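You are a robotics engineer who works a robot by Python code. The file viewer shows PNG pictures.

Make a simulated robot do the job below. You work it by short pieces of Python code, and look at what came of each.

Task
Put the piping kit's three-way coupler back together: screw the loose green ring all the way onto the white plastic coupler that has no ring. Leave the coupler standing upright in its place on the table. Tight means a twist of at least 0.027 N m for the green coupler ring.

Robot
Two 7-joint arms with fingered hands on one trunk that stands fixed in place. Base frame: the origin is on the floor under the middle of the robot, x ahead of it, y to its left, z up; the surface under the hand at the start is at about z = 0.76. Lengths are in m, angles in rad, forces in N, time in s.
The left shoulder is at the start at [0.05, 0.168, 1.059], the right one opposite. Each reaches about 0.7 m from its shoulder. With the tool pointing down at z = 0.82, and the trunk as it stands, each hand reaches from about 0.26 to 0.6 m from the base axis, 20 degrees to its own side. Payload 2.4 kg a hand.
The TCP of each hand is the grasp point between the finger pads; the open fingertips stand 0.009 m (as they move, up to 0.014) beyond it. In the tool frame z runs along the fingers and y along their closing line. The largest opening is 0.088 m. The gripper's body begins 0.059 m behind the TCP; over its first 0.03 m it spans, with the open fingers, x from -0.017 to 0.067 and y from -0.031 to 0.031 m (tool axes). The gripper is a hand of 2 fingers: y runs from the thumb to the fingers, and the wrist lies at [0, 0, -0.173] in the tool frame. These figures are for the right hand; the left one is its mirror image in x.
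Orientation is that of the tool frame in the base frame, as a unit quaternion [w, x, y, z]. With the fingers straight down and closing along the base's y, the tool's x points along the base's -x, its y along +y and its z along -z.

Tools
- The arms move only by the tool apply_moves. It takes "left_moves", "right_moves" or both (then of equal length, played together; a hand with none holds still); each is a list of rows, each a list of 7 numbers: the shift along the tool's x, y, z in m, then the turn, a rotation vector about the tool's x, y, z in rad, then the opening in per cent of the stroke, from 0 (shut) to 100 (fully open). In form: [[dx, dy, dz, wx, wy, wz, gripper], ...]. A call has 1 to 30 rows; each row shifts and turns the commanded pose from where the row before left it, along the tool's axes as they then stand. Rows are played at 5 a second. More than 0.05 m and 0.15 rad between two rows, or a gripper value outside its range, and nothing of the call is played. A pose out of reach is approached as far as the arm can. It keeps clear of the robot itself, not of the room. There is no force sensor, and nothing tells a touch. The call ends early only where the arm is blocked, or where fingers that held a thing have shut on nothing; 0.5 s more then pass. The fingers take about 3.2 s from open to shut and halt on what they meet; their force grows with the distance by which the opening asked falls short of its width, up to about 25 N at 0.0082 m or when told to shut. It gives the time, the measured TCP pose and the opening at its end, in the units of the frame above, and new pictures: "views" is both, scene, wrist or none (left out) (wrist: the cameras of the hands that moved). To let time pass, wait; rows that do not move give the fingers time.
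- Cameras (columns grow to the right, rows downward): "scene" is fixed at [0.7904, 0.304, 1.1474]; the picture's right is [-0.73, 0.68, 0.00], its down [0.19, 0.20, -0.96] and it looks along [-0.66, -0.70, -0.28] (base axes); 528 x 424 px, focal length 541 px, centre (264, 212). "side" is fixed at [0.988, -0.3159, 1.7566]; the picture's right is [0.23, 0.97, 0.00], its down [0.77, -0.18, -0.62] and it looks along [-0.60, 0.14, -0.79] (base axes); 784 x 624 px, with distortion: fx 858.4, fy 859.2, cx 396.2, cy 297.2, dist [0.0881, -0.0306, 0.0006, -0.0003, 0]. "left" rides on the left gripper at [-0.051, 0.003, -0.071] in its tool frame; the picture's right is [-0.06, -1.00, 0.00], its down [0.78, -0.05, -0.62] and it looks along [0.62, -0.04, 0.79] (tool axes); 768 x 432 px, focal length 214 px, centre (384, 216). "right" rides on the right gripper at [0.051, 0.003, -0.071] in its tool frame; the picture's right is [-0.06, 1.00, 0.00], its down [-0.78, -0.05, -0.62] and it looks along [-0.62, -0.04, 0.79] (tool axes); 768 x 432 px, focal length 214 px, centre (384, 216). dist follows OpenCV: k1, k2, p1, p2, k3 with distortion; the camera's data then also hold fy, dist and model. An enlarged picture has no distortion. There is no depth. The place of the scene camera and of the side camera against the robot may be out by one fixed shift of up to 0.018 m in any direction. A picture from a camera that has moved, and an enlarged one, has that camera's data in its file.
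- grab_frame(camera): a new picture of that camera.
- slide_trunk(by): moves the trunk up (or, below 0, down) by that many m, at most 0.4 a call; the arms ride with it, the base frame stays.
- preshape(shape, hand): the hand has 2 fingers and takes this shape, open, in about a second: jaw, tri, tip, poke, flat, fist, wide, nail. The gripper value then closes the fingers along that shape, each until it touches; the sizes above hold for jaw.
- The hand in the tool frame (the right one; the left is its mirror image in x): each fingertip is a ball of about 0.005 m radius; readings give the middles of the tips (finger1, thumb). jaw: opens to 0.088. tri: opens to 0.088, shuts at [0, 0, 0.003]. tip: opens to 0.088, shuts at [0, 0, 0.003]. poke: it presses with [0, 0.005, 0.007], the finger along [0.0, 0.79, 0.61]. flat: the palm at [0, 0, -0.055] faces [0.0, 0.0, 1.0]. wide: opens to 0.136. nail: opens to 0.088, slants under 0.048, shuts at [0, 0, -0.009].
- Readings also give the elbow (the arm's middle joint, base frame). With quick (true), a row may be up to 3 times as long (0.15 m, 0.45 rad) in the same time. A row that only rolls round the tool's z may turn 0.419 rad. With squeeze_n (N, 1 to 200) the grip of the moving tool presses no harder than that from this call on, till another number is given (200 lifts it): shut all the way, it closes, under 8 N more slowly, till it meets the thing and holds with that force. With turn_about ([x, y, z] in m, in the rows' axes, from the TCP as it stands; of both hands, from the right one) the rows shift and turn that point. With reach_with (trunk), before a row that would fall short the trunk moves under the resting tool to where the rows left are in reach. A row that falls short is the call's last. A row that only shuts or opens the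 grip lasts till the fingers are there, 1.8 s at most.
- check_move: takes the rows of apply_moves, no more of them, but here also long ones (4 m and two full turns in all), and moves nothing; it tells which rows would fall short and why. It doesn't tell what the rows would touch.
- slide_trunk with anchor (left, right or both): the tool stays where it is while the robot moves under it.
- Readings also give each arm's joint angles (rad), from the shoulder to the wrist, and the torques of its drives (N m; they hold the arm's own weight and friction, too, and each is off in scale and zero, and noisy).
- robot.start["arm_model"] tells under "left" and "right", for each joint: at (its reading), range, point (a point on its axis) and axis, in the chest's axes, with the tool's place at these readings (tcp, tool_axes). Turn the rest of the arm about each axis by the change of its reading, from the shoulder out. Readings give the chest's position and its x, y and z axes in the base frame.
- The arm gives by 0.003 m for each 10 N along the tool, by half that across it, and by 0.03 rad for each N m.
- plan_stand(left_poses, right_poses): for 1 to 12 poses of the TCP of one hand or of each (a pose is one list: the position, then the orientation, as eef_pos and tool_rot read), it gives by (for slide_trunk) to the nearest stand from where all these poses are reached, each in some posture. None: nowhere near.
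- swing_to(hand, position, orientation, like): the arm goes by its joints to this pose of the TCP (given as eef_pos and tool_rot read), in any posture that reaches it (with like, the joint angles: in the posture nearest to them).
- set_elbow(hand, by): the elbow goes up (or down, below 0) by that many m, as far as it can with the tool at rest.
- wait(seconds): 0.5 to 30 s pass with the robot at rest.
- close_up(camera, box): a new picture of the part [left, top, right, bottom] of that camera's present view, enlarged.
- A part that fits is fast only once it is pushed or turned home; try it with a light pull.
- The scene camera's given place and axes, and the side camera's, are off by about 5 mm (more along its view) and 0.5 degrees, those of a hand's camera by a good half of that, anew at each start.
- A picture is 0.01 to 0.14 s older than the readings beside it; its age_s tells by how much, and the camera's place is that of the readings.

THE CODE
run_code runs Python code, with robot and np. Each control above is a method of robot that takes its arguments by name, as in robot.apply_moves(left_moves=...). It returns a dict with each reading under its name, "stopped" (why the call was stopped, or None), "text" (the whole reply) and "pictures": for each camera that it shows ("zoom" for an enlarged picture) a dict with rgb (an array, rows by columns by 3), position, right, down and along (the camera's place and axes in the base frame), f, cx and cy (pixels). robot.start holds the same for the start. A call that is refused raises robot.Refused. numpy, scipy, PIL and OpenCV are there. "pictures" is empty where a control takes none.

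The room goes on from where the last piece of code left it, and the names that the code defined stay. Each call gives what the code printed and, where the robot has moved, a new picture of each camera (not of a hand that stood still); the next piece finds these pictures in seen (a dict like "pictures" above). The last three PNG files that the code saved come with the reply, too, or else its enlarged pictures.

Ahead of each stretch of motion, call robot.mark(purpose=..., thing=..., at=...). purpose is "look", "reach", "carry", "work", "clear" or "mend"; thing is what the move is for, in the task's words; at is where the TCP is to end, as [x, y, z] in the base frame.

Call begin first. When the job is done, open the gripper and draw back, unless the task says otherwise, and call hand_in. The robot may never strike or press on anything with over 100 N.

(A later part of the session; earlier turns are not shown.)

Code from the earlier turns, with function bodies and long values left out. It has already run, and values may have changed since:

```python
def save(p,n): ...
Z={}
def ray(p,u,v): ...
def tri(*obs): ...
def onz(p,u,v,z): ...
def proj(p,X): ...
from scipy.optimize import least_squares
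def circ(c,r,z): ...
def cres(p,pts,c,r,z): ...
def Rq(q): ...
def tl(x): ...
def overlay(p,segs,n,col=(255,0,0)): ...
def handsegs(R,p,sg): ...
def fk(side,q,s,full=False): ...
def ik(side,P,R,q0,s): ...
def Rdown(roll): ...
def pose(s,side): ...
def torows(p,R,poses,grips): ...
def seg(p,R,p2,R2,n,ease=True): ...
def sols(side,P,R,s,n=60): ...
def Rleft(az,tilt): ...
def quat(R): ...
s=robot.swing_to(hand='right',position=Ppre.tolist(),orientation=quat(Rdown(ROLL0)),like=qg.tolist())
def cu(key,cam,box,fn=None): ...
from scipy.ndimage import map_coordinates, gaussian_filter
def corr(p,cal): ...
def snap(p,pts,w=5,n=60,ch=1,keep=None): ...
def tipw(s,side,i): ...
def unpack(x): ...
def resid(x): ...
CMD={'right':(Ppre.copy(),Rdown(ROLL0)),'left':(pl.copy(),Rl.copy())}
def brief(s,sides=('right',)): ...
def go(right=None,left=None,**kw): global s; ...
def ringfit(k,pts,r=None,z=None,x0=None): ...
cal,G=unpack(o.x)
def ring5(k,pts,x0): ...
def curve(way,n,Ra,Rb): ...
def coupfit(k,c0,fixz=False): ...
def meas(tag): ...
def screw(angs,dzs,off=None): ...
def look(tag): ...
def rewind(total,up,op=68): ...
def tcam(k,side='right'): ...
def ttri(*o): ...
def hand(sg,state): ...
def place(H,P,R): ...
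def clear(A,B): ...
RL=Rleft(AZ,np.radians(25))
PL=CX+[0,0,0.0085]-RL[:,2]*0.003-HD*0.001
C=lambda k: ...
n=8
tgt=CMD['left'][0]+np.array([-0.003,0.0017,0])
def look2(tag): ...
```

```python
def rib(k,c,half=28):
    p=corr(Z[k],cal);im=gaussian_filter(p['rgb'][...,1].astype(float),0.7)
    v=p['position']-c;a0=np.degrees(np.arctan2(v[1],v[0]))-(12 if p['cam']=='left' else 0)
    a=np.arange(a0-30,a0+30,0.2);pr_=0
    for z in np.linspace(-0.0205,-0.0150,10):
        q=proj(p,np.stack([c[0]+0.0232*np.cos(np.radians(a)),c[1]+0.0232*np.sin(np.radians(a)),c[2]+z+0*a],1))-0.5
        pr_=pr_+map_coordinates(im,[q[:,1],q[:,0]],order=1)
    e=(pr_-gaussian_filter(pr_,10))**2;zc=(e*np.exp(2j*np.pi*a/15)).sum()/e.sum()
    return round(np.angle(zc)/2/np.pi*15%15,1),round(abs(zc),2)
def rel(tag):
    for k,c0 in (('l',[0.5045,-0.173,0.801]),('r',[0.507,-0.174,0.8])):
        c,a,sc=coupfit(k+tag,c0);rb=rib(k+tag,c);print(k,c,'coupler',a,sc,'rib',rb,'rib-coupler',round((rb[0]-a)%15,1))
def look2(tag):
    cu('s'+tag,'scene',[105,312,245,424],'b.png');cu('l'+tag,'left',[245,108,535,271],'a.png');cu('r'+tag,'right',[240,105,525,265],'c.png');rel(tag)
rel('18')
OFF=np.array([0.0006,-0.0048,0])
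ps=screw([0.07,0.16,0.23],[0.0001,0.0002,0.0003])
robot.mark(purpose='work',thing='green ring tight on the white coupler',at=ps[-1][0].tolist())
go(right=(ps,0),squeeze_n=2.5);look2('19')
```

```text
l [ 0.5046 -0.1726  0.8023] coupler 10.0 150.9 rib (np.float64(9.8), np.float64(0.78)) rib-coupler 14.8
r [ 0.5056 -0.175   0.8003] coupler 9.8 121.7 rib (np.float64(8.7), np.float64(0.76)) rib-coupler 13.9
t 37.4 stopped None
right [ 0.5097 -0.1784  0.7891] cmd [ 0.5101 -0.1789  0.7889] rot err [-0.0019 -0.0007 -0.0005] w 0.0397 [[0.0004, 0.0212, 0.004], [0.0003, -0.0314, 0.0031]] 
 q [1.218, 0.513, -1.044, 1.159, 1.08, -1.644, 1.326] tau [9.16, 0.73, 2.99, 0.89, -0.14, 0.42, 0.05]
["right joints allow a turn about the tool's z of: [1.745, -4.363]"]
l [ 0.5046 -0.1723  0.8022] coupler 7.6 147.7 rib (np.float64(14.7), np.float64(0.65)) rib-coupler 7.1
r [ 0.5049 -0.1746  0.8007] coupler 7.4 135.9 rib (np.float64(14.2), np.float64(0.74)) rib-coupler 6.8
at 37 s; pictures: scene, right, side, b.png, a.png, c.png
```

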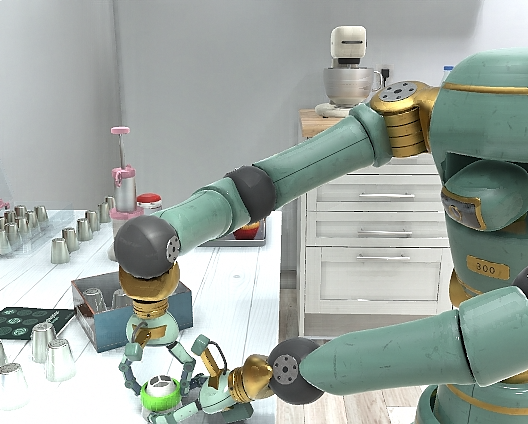

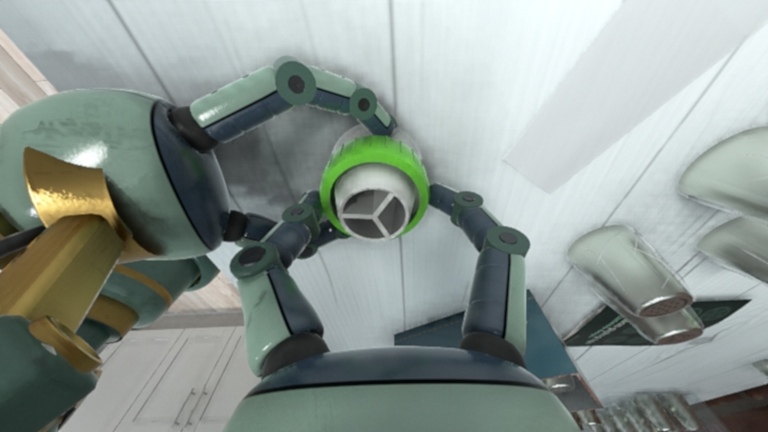

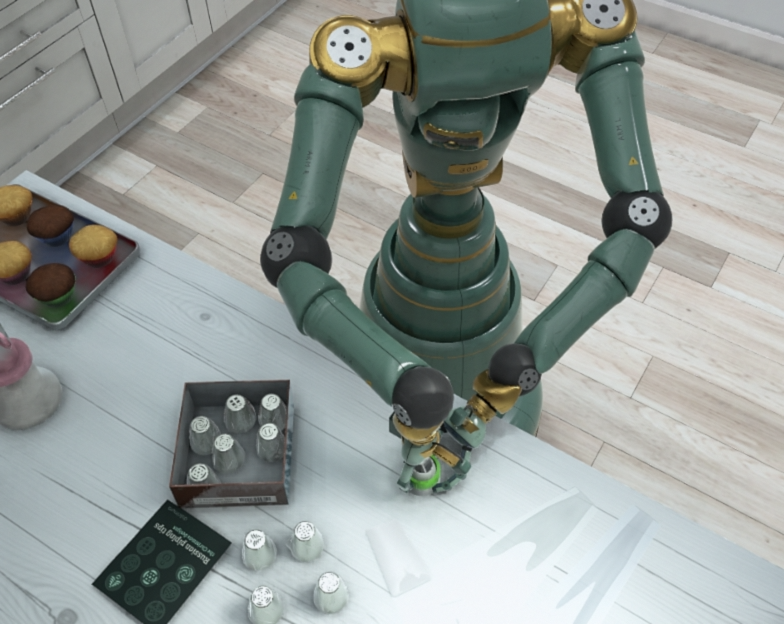

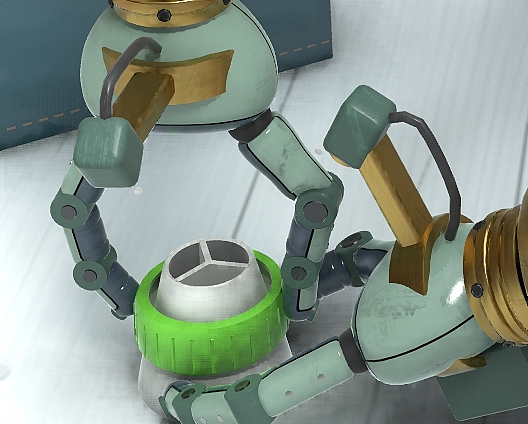

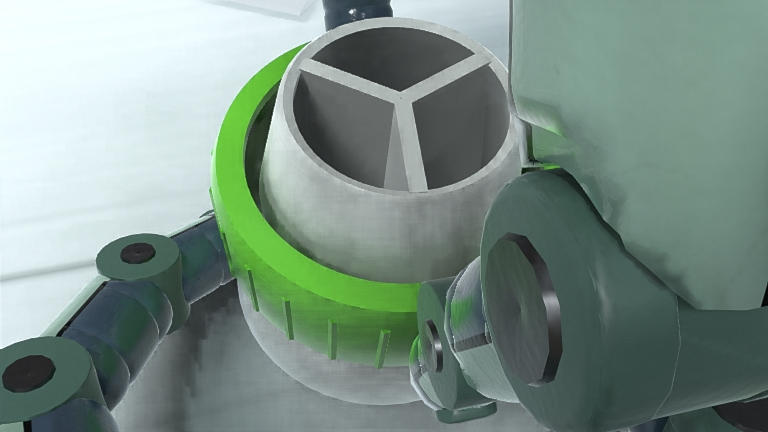

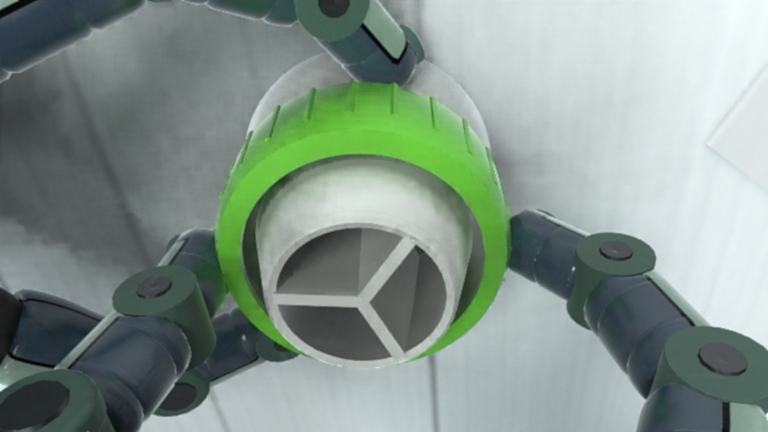

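```python
ps=screw([0.07,0.16,0.23],[0.0,0.0001,0.0001])
go(right=(ps,0));look2('20')
```

```text
t 38.3 stopped None
right [ 0.5076 -0.1788  0.7894] cmd [ 0.5091 -0.1795  0.7888] rot err [ 0.003  -0.0033 -0.0084] w 0.0398 [[0.0004, 0.0212, 0.004], [0.0003, -0.0314, 0.0031]] 
 q [1.222, 0.52, -1.051, 1.171, 1.091, -1.646, 1.557] tau [9.48, 1.52, 3.07, 1.58, -0.07, 0.49, 0.11]
["right joints allow a turn about the tool's z of: [2.443, -4.538]"]
l [ 0.5053 -0.1716  0.8017] coupler 1.4 76.5 rib (np.float64(7.7), np.float64(0.54)) rib-coupler 6.3
r [ 0.5063 -0.1731  0.8008] coupler 4.2 143.1 rib (np.float64(4.8), np.float64(0.82)) rib-coupler 0.6
at 38 s; pictures: scene, right, side, b.png, a.png, c.png
```

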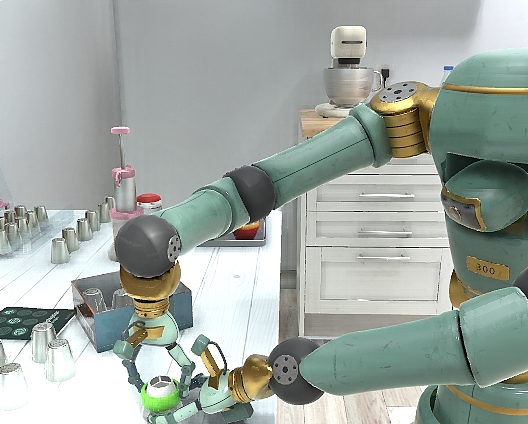

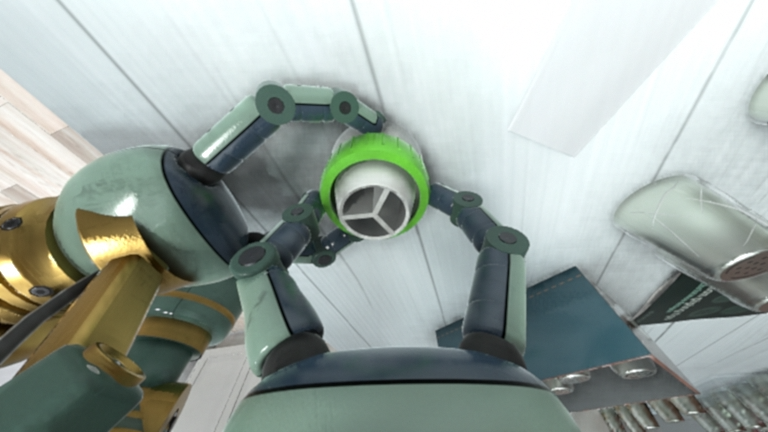

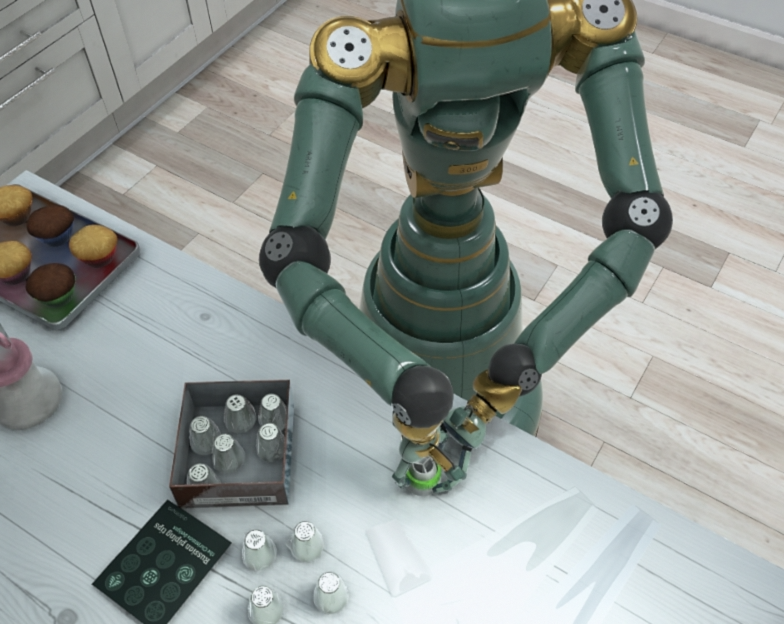

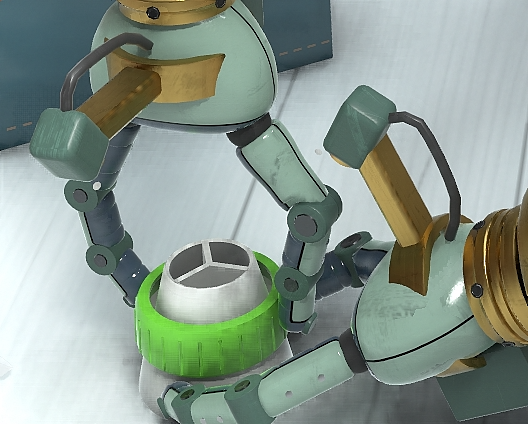

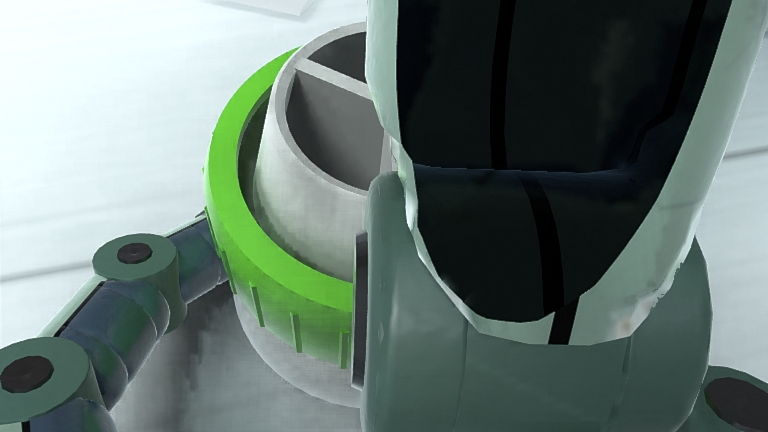

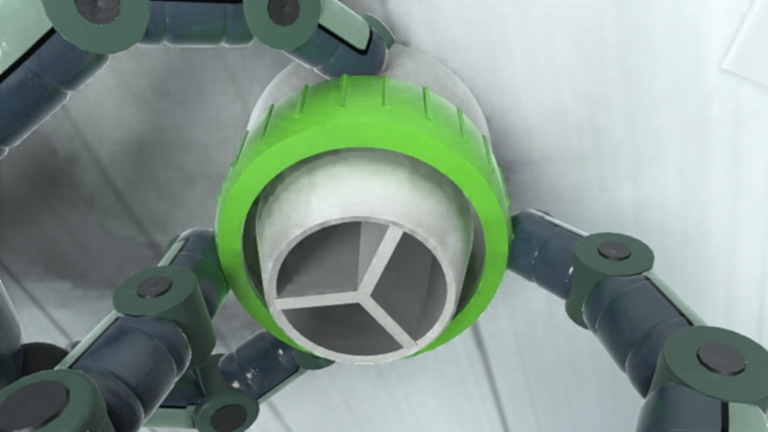

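```python
OFF=np.array([0.002,-0.002,0])
ps=screw([0.07,0.16,0.23],[0.0,0.0,0.0])
go(right=(ps,0));print(s['left_joint torques'],s['left_width'],s['left_fingertips']);look2('21')
```

```text
t 39.4 stopped None
right [ 0.5081 -0.1791  0.7896] cmd [ 0.5085 -0.1792  0.7888] rot err [-0.002  -0.0003 -0.0092] w 0.0391 [[0.0003, 0.0203, 0.0044], [0.0003, -0.0314, 0.0031]] 
 q [1.204, 0.513, -1.018, 1.173, 1.063, -1.66, 1.78] tau [8.84, 0.57, 3.11, 1.65, -0.07, 0.19, 0.11]
["right joints allow a turn about the tool's z of: [2.094, -4.712]"]
[8.16, -0.3, 2.84, 0.81, 0.0, 0.1, -0.01] 0.037 [[0.0, 0.0225, 0.0039], [-0.0003, -0.0263, 0.0032]]
l [ 0.5044 -0.1736  0.8003] coupler 29.4 11.6 rib (np.float64(7.1), np.float64(0.09)) rib-coupler 7.7
r [ 0.5059 -0.1744  0.8013] coupler 2.3 142.8 rib (np.float64(3.0), np.float64(0.72)) rib-coupler 0.7
at 39 s; pictures: scene, right, side, b.png, a.png, c.png
```

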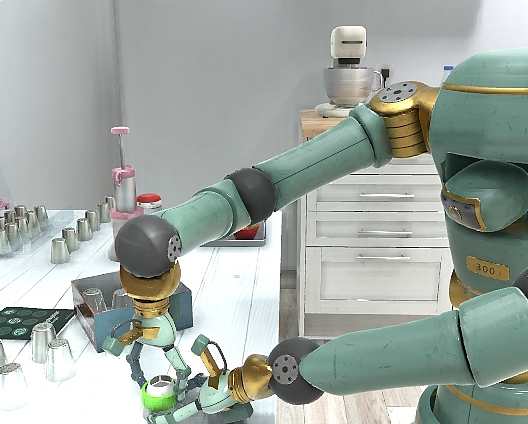

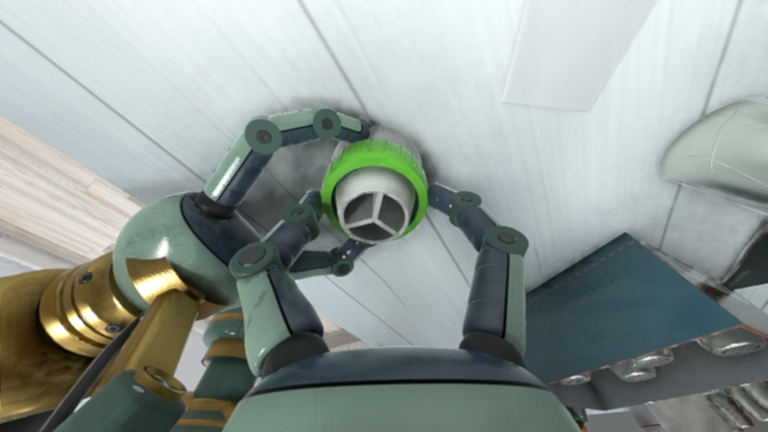

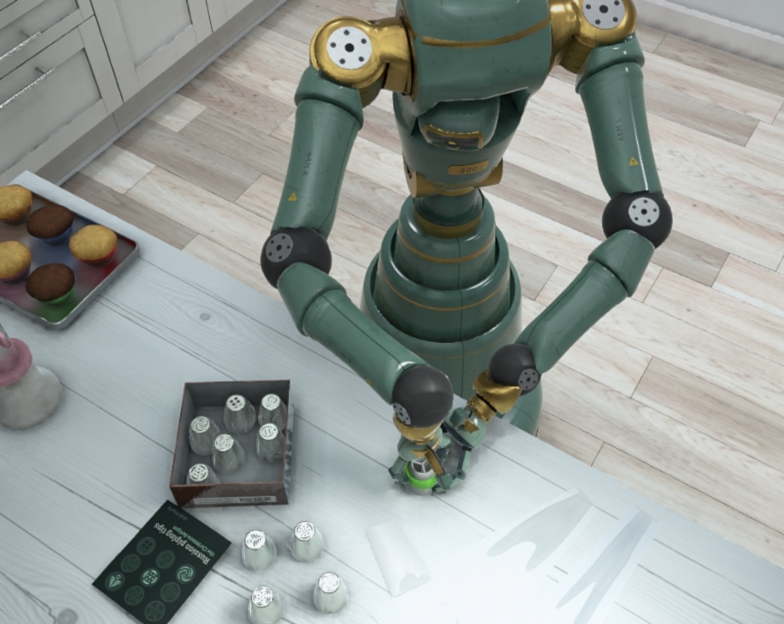

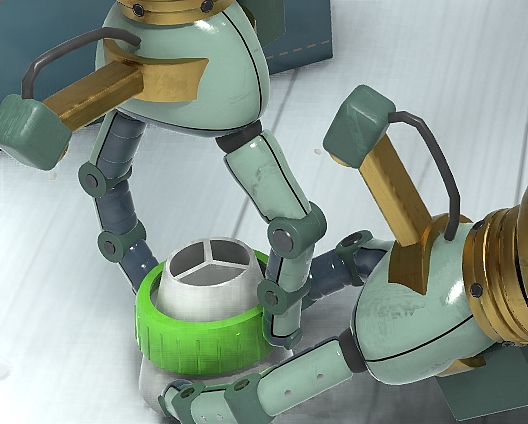

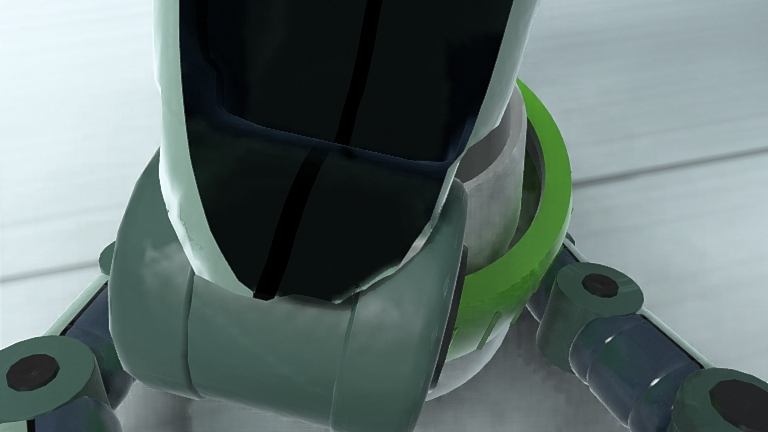

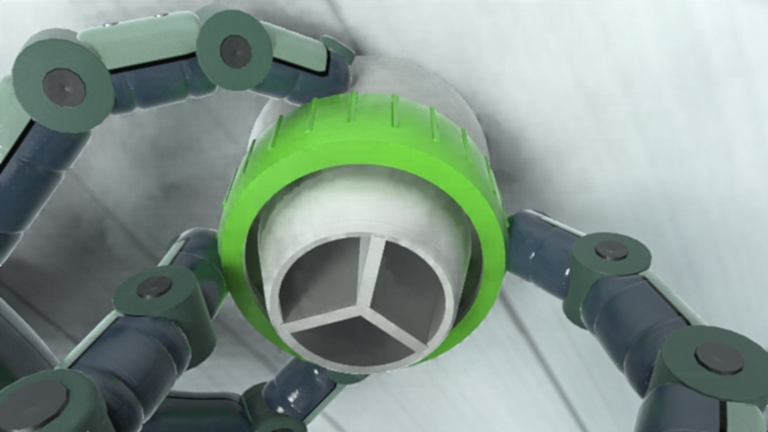

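```python
OFF=np.array([0.001,-0.0035,0])
ps=screw([0,0.07,0.16,0.23],[0,0,0,0])
robot.mark(purpose='work',thing='green ring tight on the white coupler',at=ps[-1][0].tolist())
go(right=(ps,0),squeeze_n=4);print(s['left_joint torques'],s['left_width'],s['left_fingertips']);look2('22')
```

```text
t 40.4 stopped None
right [ 0.5075 -0.1789  0.7893] cmd [ 0.5077 -0.1792  0.7888] rot err [ 0.0022 -0.0059 -0.008 ] w 0.0396 [[-0.0003, 0.0206, 0.0027], [0.0, -0.0308, 0.0024]] 
 q [1.189, 0.503, -0.981, 1.169, 1.04, -1.677, 1.997] tau [8.6, 0.9, 3.32, 1.3, -0.18, 0.24, 0.24]
["right joints allow a turn about the tool's z of: [1.047, -5.061]"]
[8.41, -0.94, 2.18, 0.75, 0.12, 0.08, 0.05] 0.0369 [[-0.0001, 0.0223, 0.0042], [-0.0003, -0.0263, 0.0032]]
l [ 0.5038 -0.1718  0.8023] coupler 113.7 104.1 rib (np.float64(6.9), np.float64(0.58)) rib-coupler 13.2
r [ 0.5058 -0.1738  0.8021] coupler 113.9 147.0 rib (np.float64(8.3), np.float64(0.75)) rib-coupler 14.4
at 40 s; pictures: scene, right, side, b.png, a.png, c.png
```

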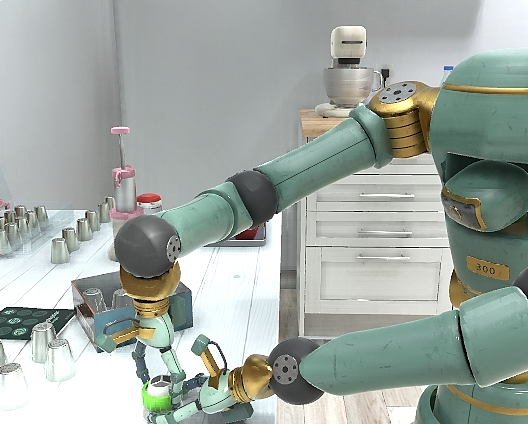

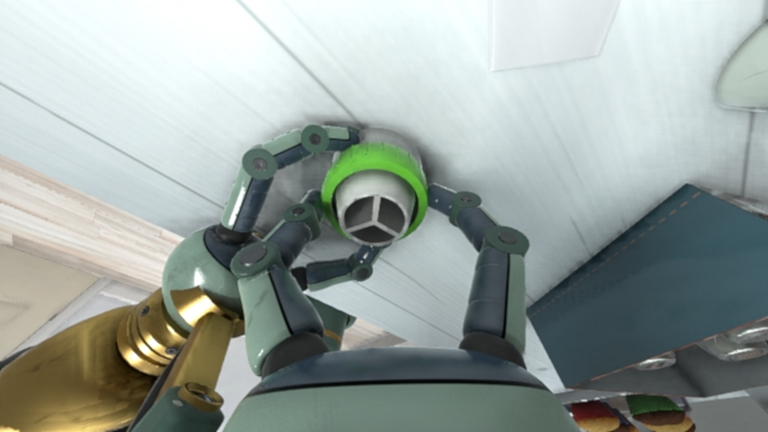

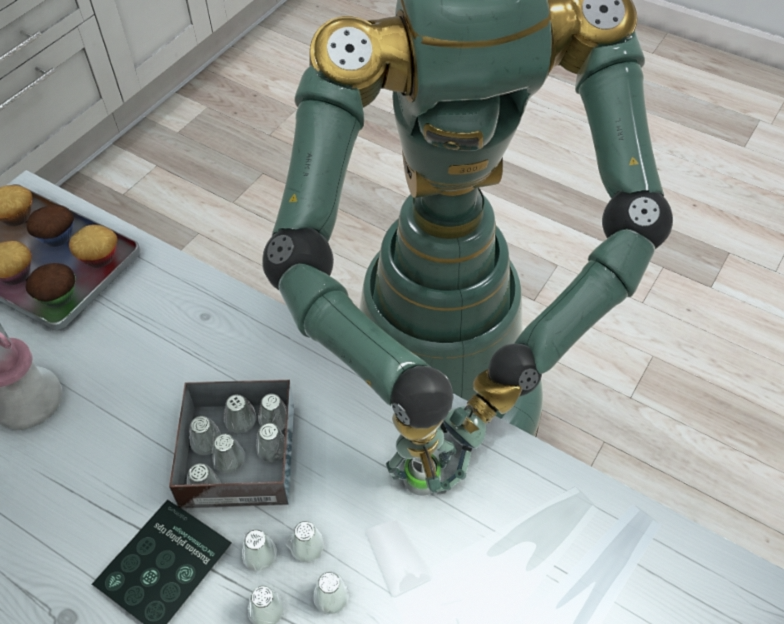

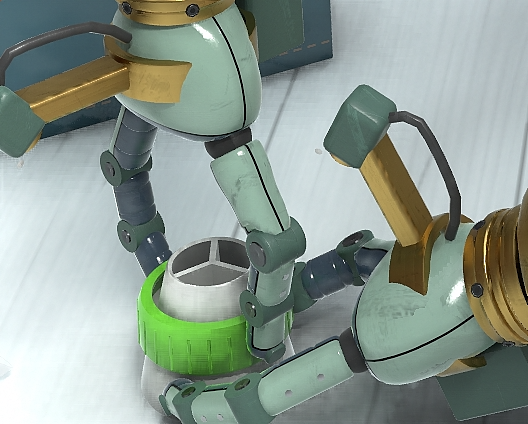

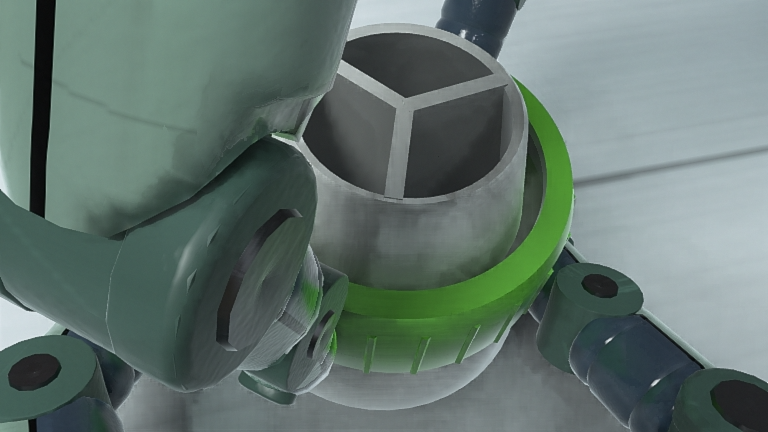

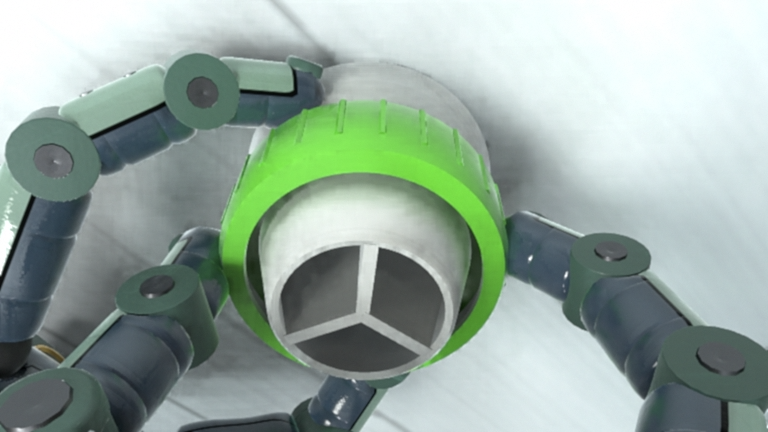

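```python
n=11
pl0=CMD['left'][0];pr0,Rr0=CMD['right']
lend=pl0-RL[:,2]*0.12+[0,0,0.03];rend=pr0+[-0.015,-0.02,0.11]
lp=[CMD['left']]+curve([pl0,pl0-RL[:,2]*0.05,lend],9,RL,RL)+[(lend,RL)]*2
rp=[CMD['right']]*4+curve([pr0,pr0+[0,0,0.035],rend],8,Rr0,Rr0)
cl=[clear(place(hand(-1,'open'),*a),place(hand(1,'open'),*b)) for a,b in zip(lp,rp)];print(cl)
if min(c[0] for c in cl)>2:
    robot.mark(purpose='clear',thing='white coupler with its green ring',at=rend.tolist())
    go(left=(lp,70),right=(rp,68))
    cu('s23','scene',[115,356,200,424],'a.png');cu('d23','side',[370,435,470,515],'b.png');cu('l23','left',[320,45,450,118],'c.png')
```

```text
[(np.float64(12.2), 'f0', 'f2'), (np.float64(14.8), 'j2', 'f2'), (np.float64(14.5), 'j2', 'f2'), (np.float64(15.4), 'f2', 'f2'), (np.float64(23.9), 'f2', 'f2'), (np.float64(36.4), 'f2', 'f2'), (np.float64(49.4), 'f2', 'f2'), (np.float64(62.7), 'f2', 'f2'), (np.float64(75.8), 'f2', 'f2'), (np.float64(86.0), 'f2', 'f2'), (np.float64(90.6), 'f2', 'f2'), (np.float64(94.4), 'f2', 'f2')]
t 44.9 stopped None
right [ 0.4921 -0.1991  0.8979] cmd [ 0.4927 -0.1992  0.8988] rot err [ 0.0001 -0.004  -0.006 ] w 0.0606 [[0.0, 0.0353, 0.0039], [0.0003, -0.0364, 0.0031]] 
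 q [1.435, 0.661, -1.075, 1.354, 1.292, -1.847, 2.098] tau [8.17, 0.41, 3.41, 0.61, -0.02, 0.12, 0.04]
left [ 0.4503 -0.075   0.8514] cmd [ 0.4536 -0.0758  0.8494] rot err [-0.0036 -0.0007  0.0006] w 0.0612 [[0.0002, 0.0359, 0.0025], [0.0005, -0.0367, 0.0028]] 
 q [1.26, 0.567, -1.527, 1.833, -2.515, 0.412, -0.972] tau [8.27, 0.54, 3.56, 0.72, 0.05, -0.12, -0.05]
["left joints allow a turn about the tool's z of: [2.443, -4.887]", "right joints allow a turn about the tool's z of: [0.873, -5.061]"]
at 45 s; pictures: scene, right, left, side, a.png, b.png, c.png
```

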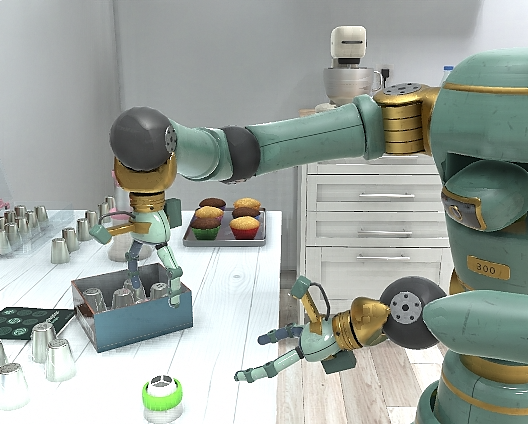

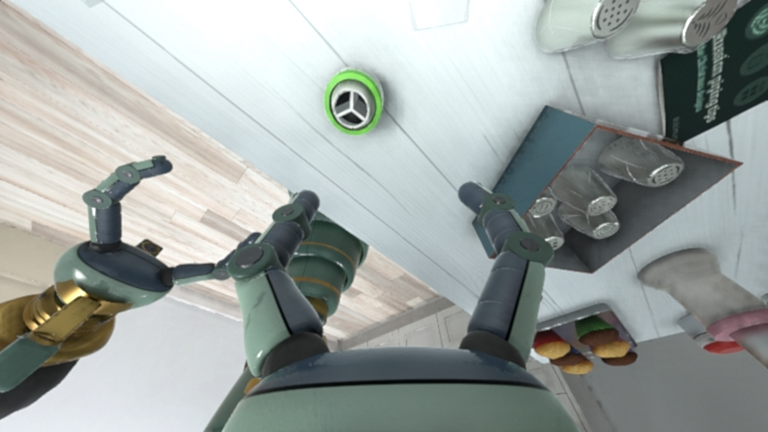

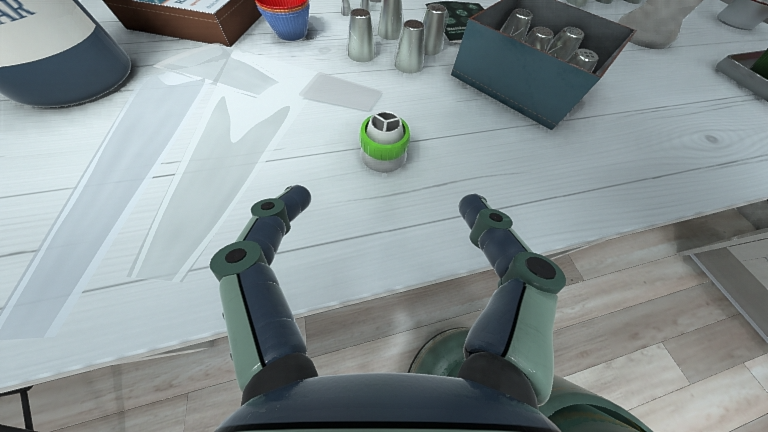

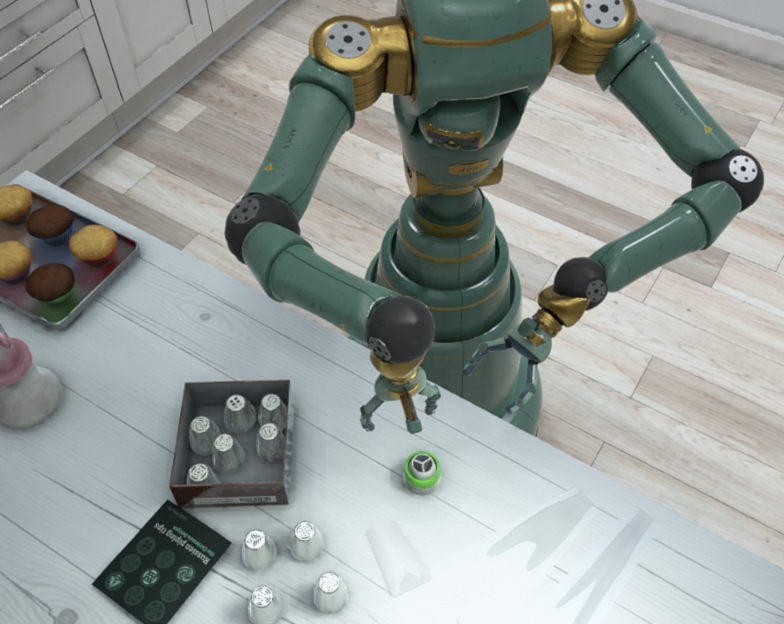

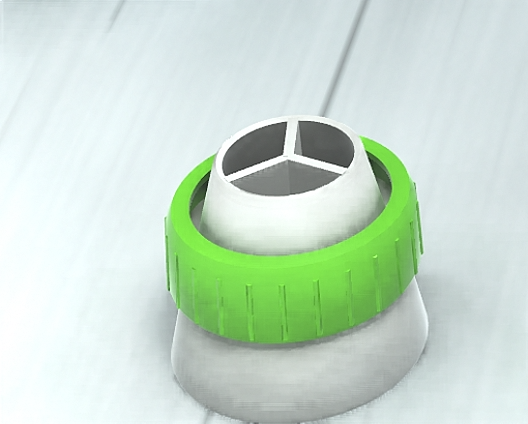

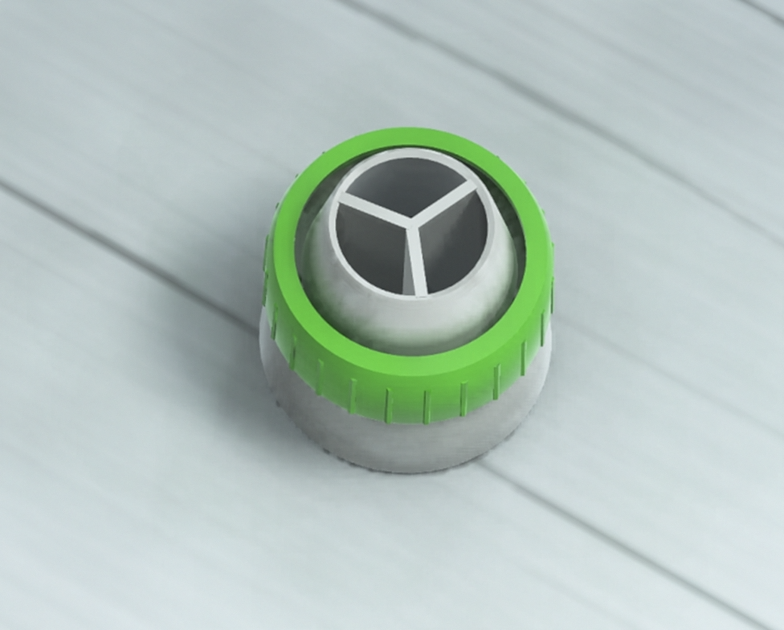

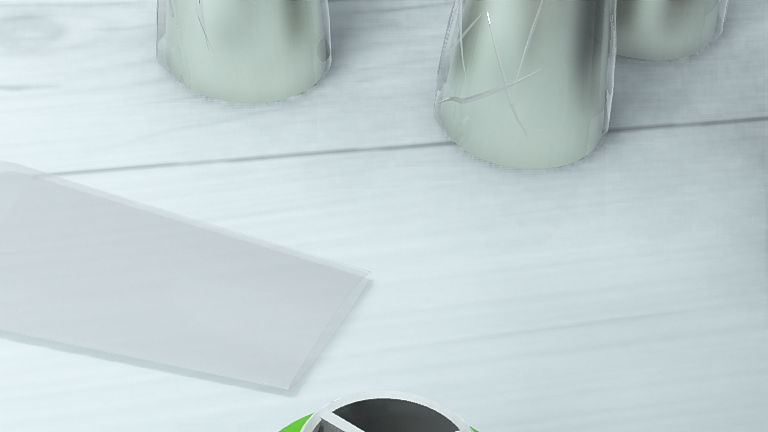

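```python
c,a,sc=coupfit('d23',[0.5075,-0.172,G[6]],True);rb=rib('d23',c);print(c,a,sc,rb,(rb[0]-a)%15,'moved',np.linalg.norm(c[:2]-G[4:6]))
c2,a,sc=coupfit('s23',[0.5075,-0.172,G[6]],True);rb=rib('s23',c2);print(c2,a,sc,rb,(rb[0]-a)%15)
pts=[(190,210),(215,242),(280,257),(340,245),(380,215),(393,186),(375,156)]
print('ring top',least_squares(lambda x:cres(C('s23'),pts,c2,x[0],x[1]),[0.018,0.79]).x)
```

```text
[ 0.5068 -0.1727  0.7998] 113.5 198.3 (np.float64(7.8), np.float64(0.87)) 14.299999999999997 moved 0.007653320232225416
[ 0.5068 -0.1721  0.7997] 113.8 178.2 (np.float64(8.5), np.float64(0.9)) 14.700000000000003
ring top [0.0182 0.7916]
at 45 s; pictures: none, as the robot has not moved
```

Request:
hand_in()

```text
Handed in.
```

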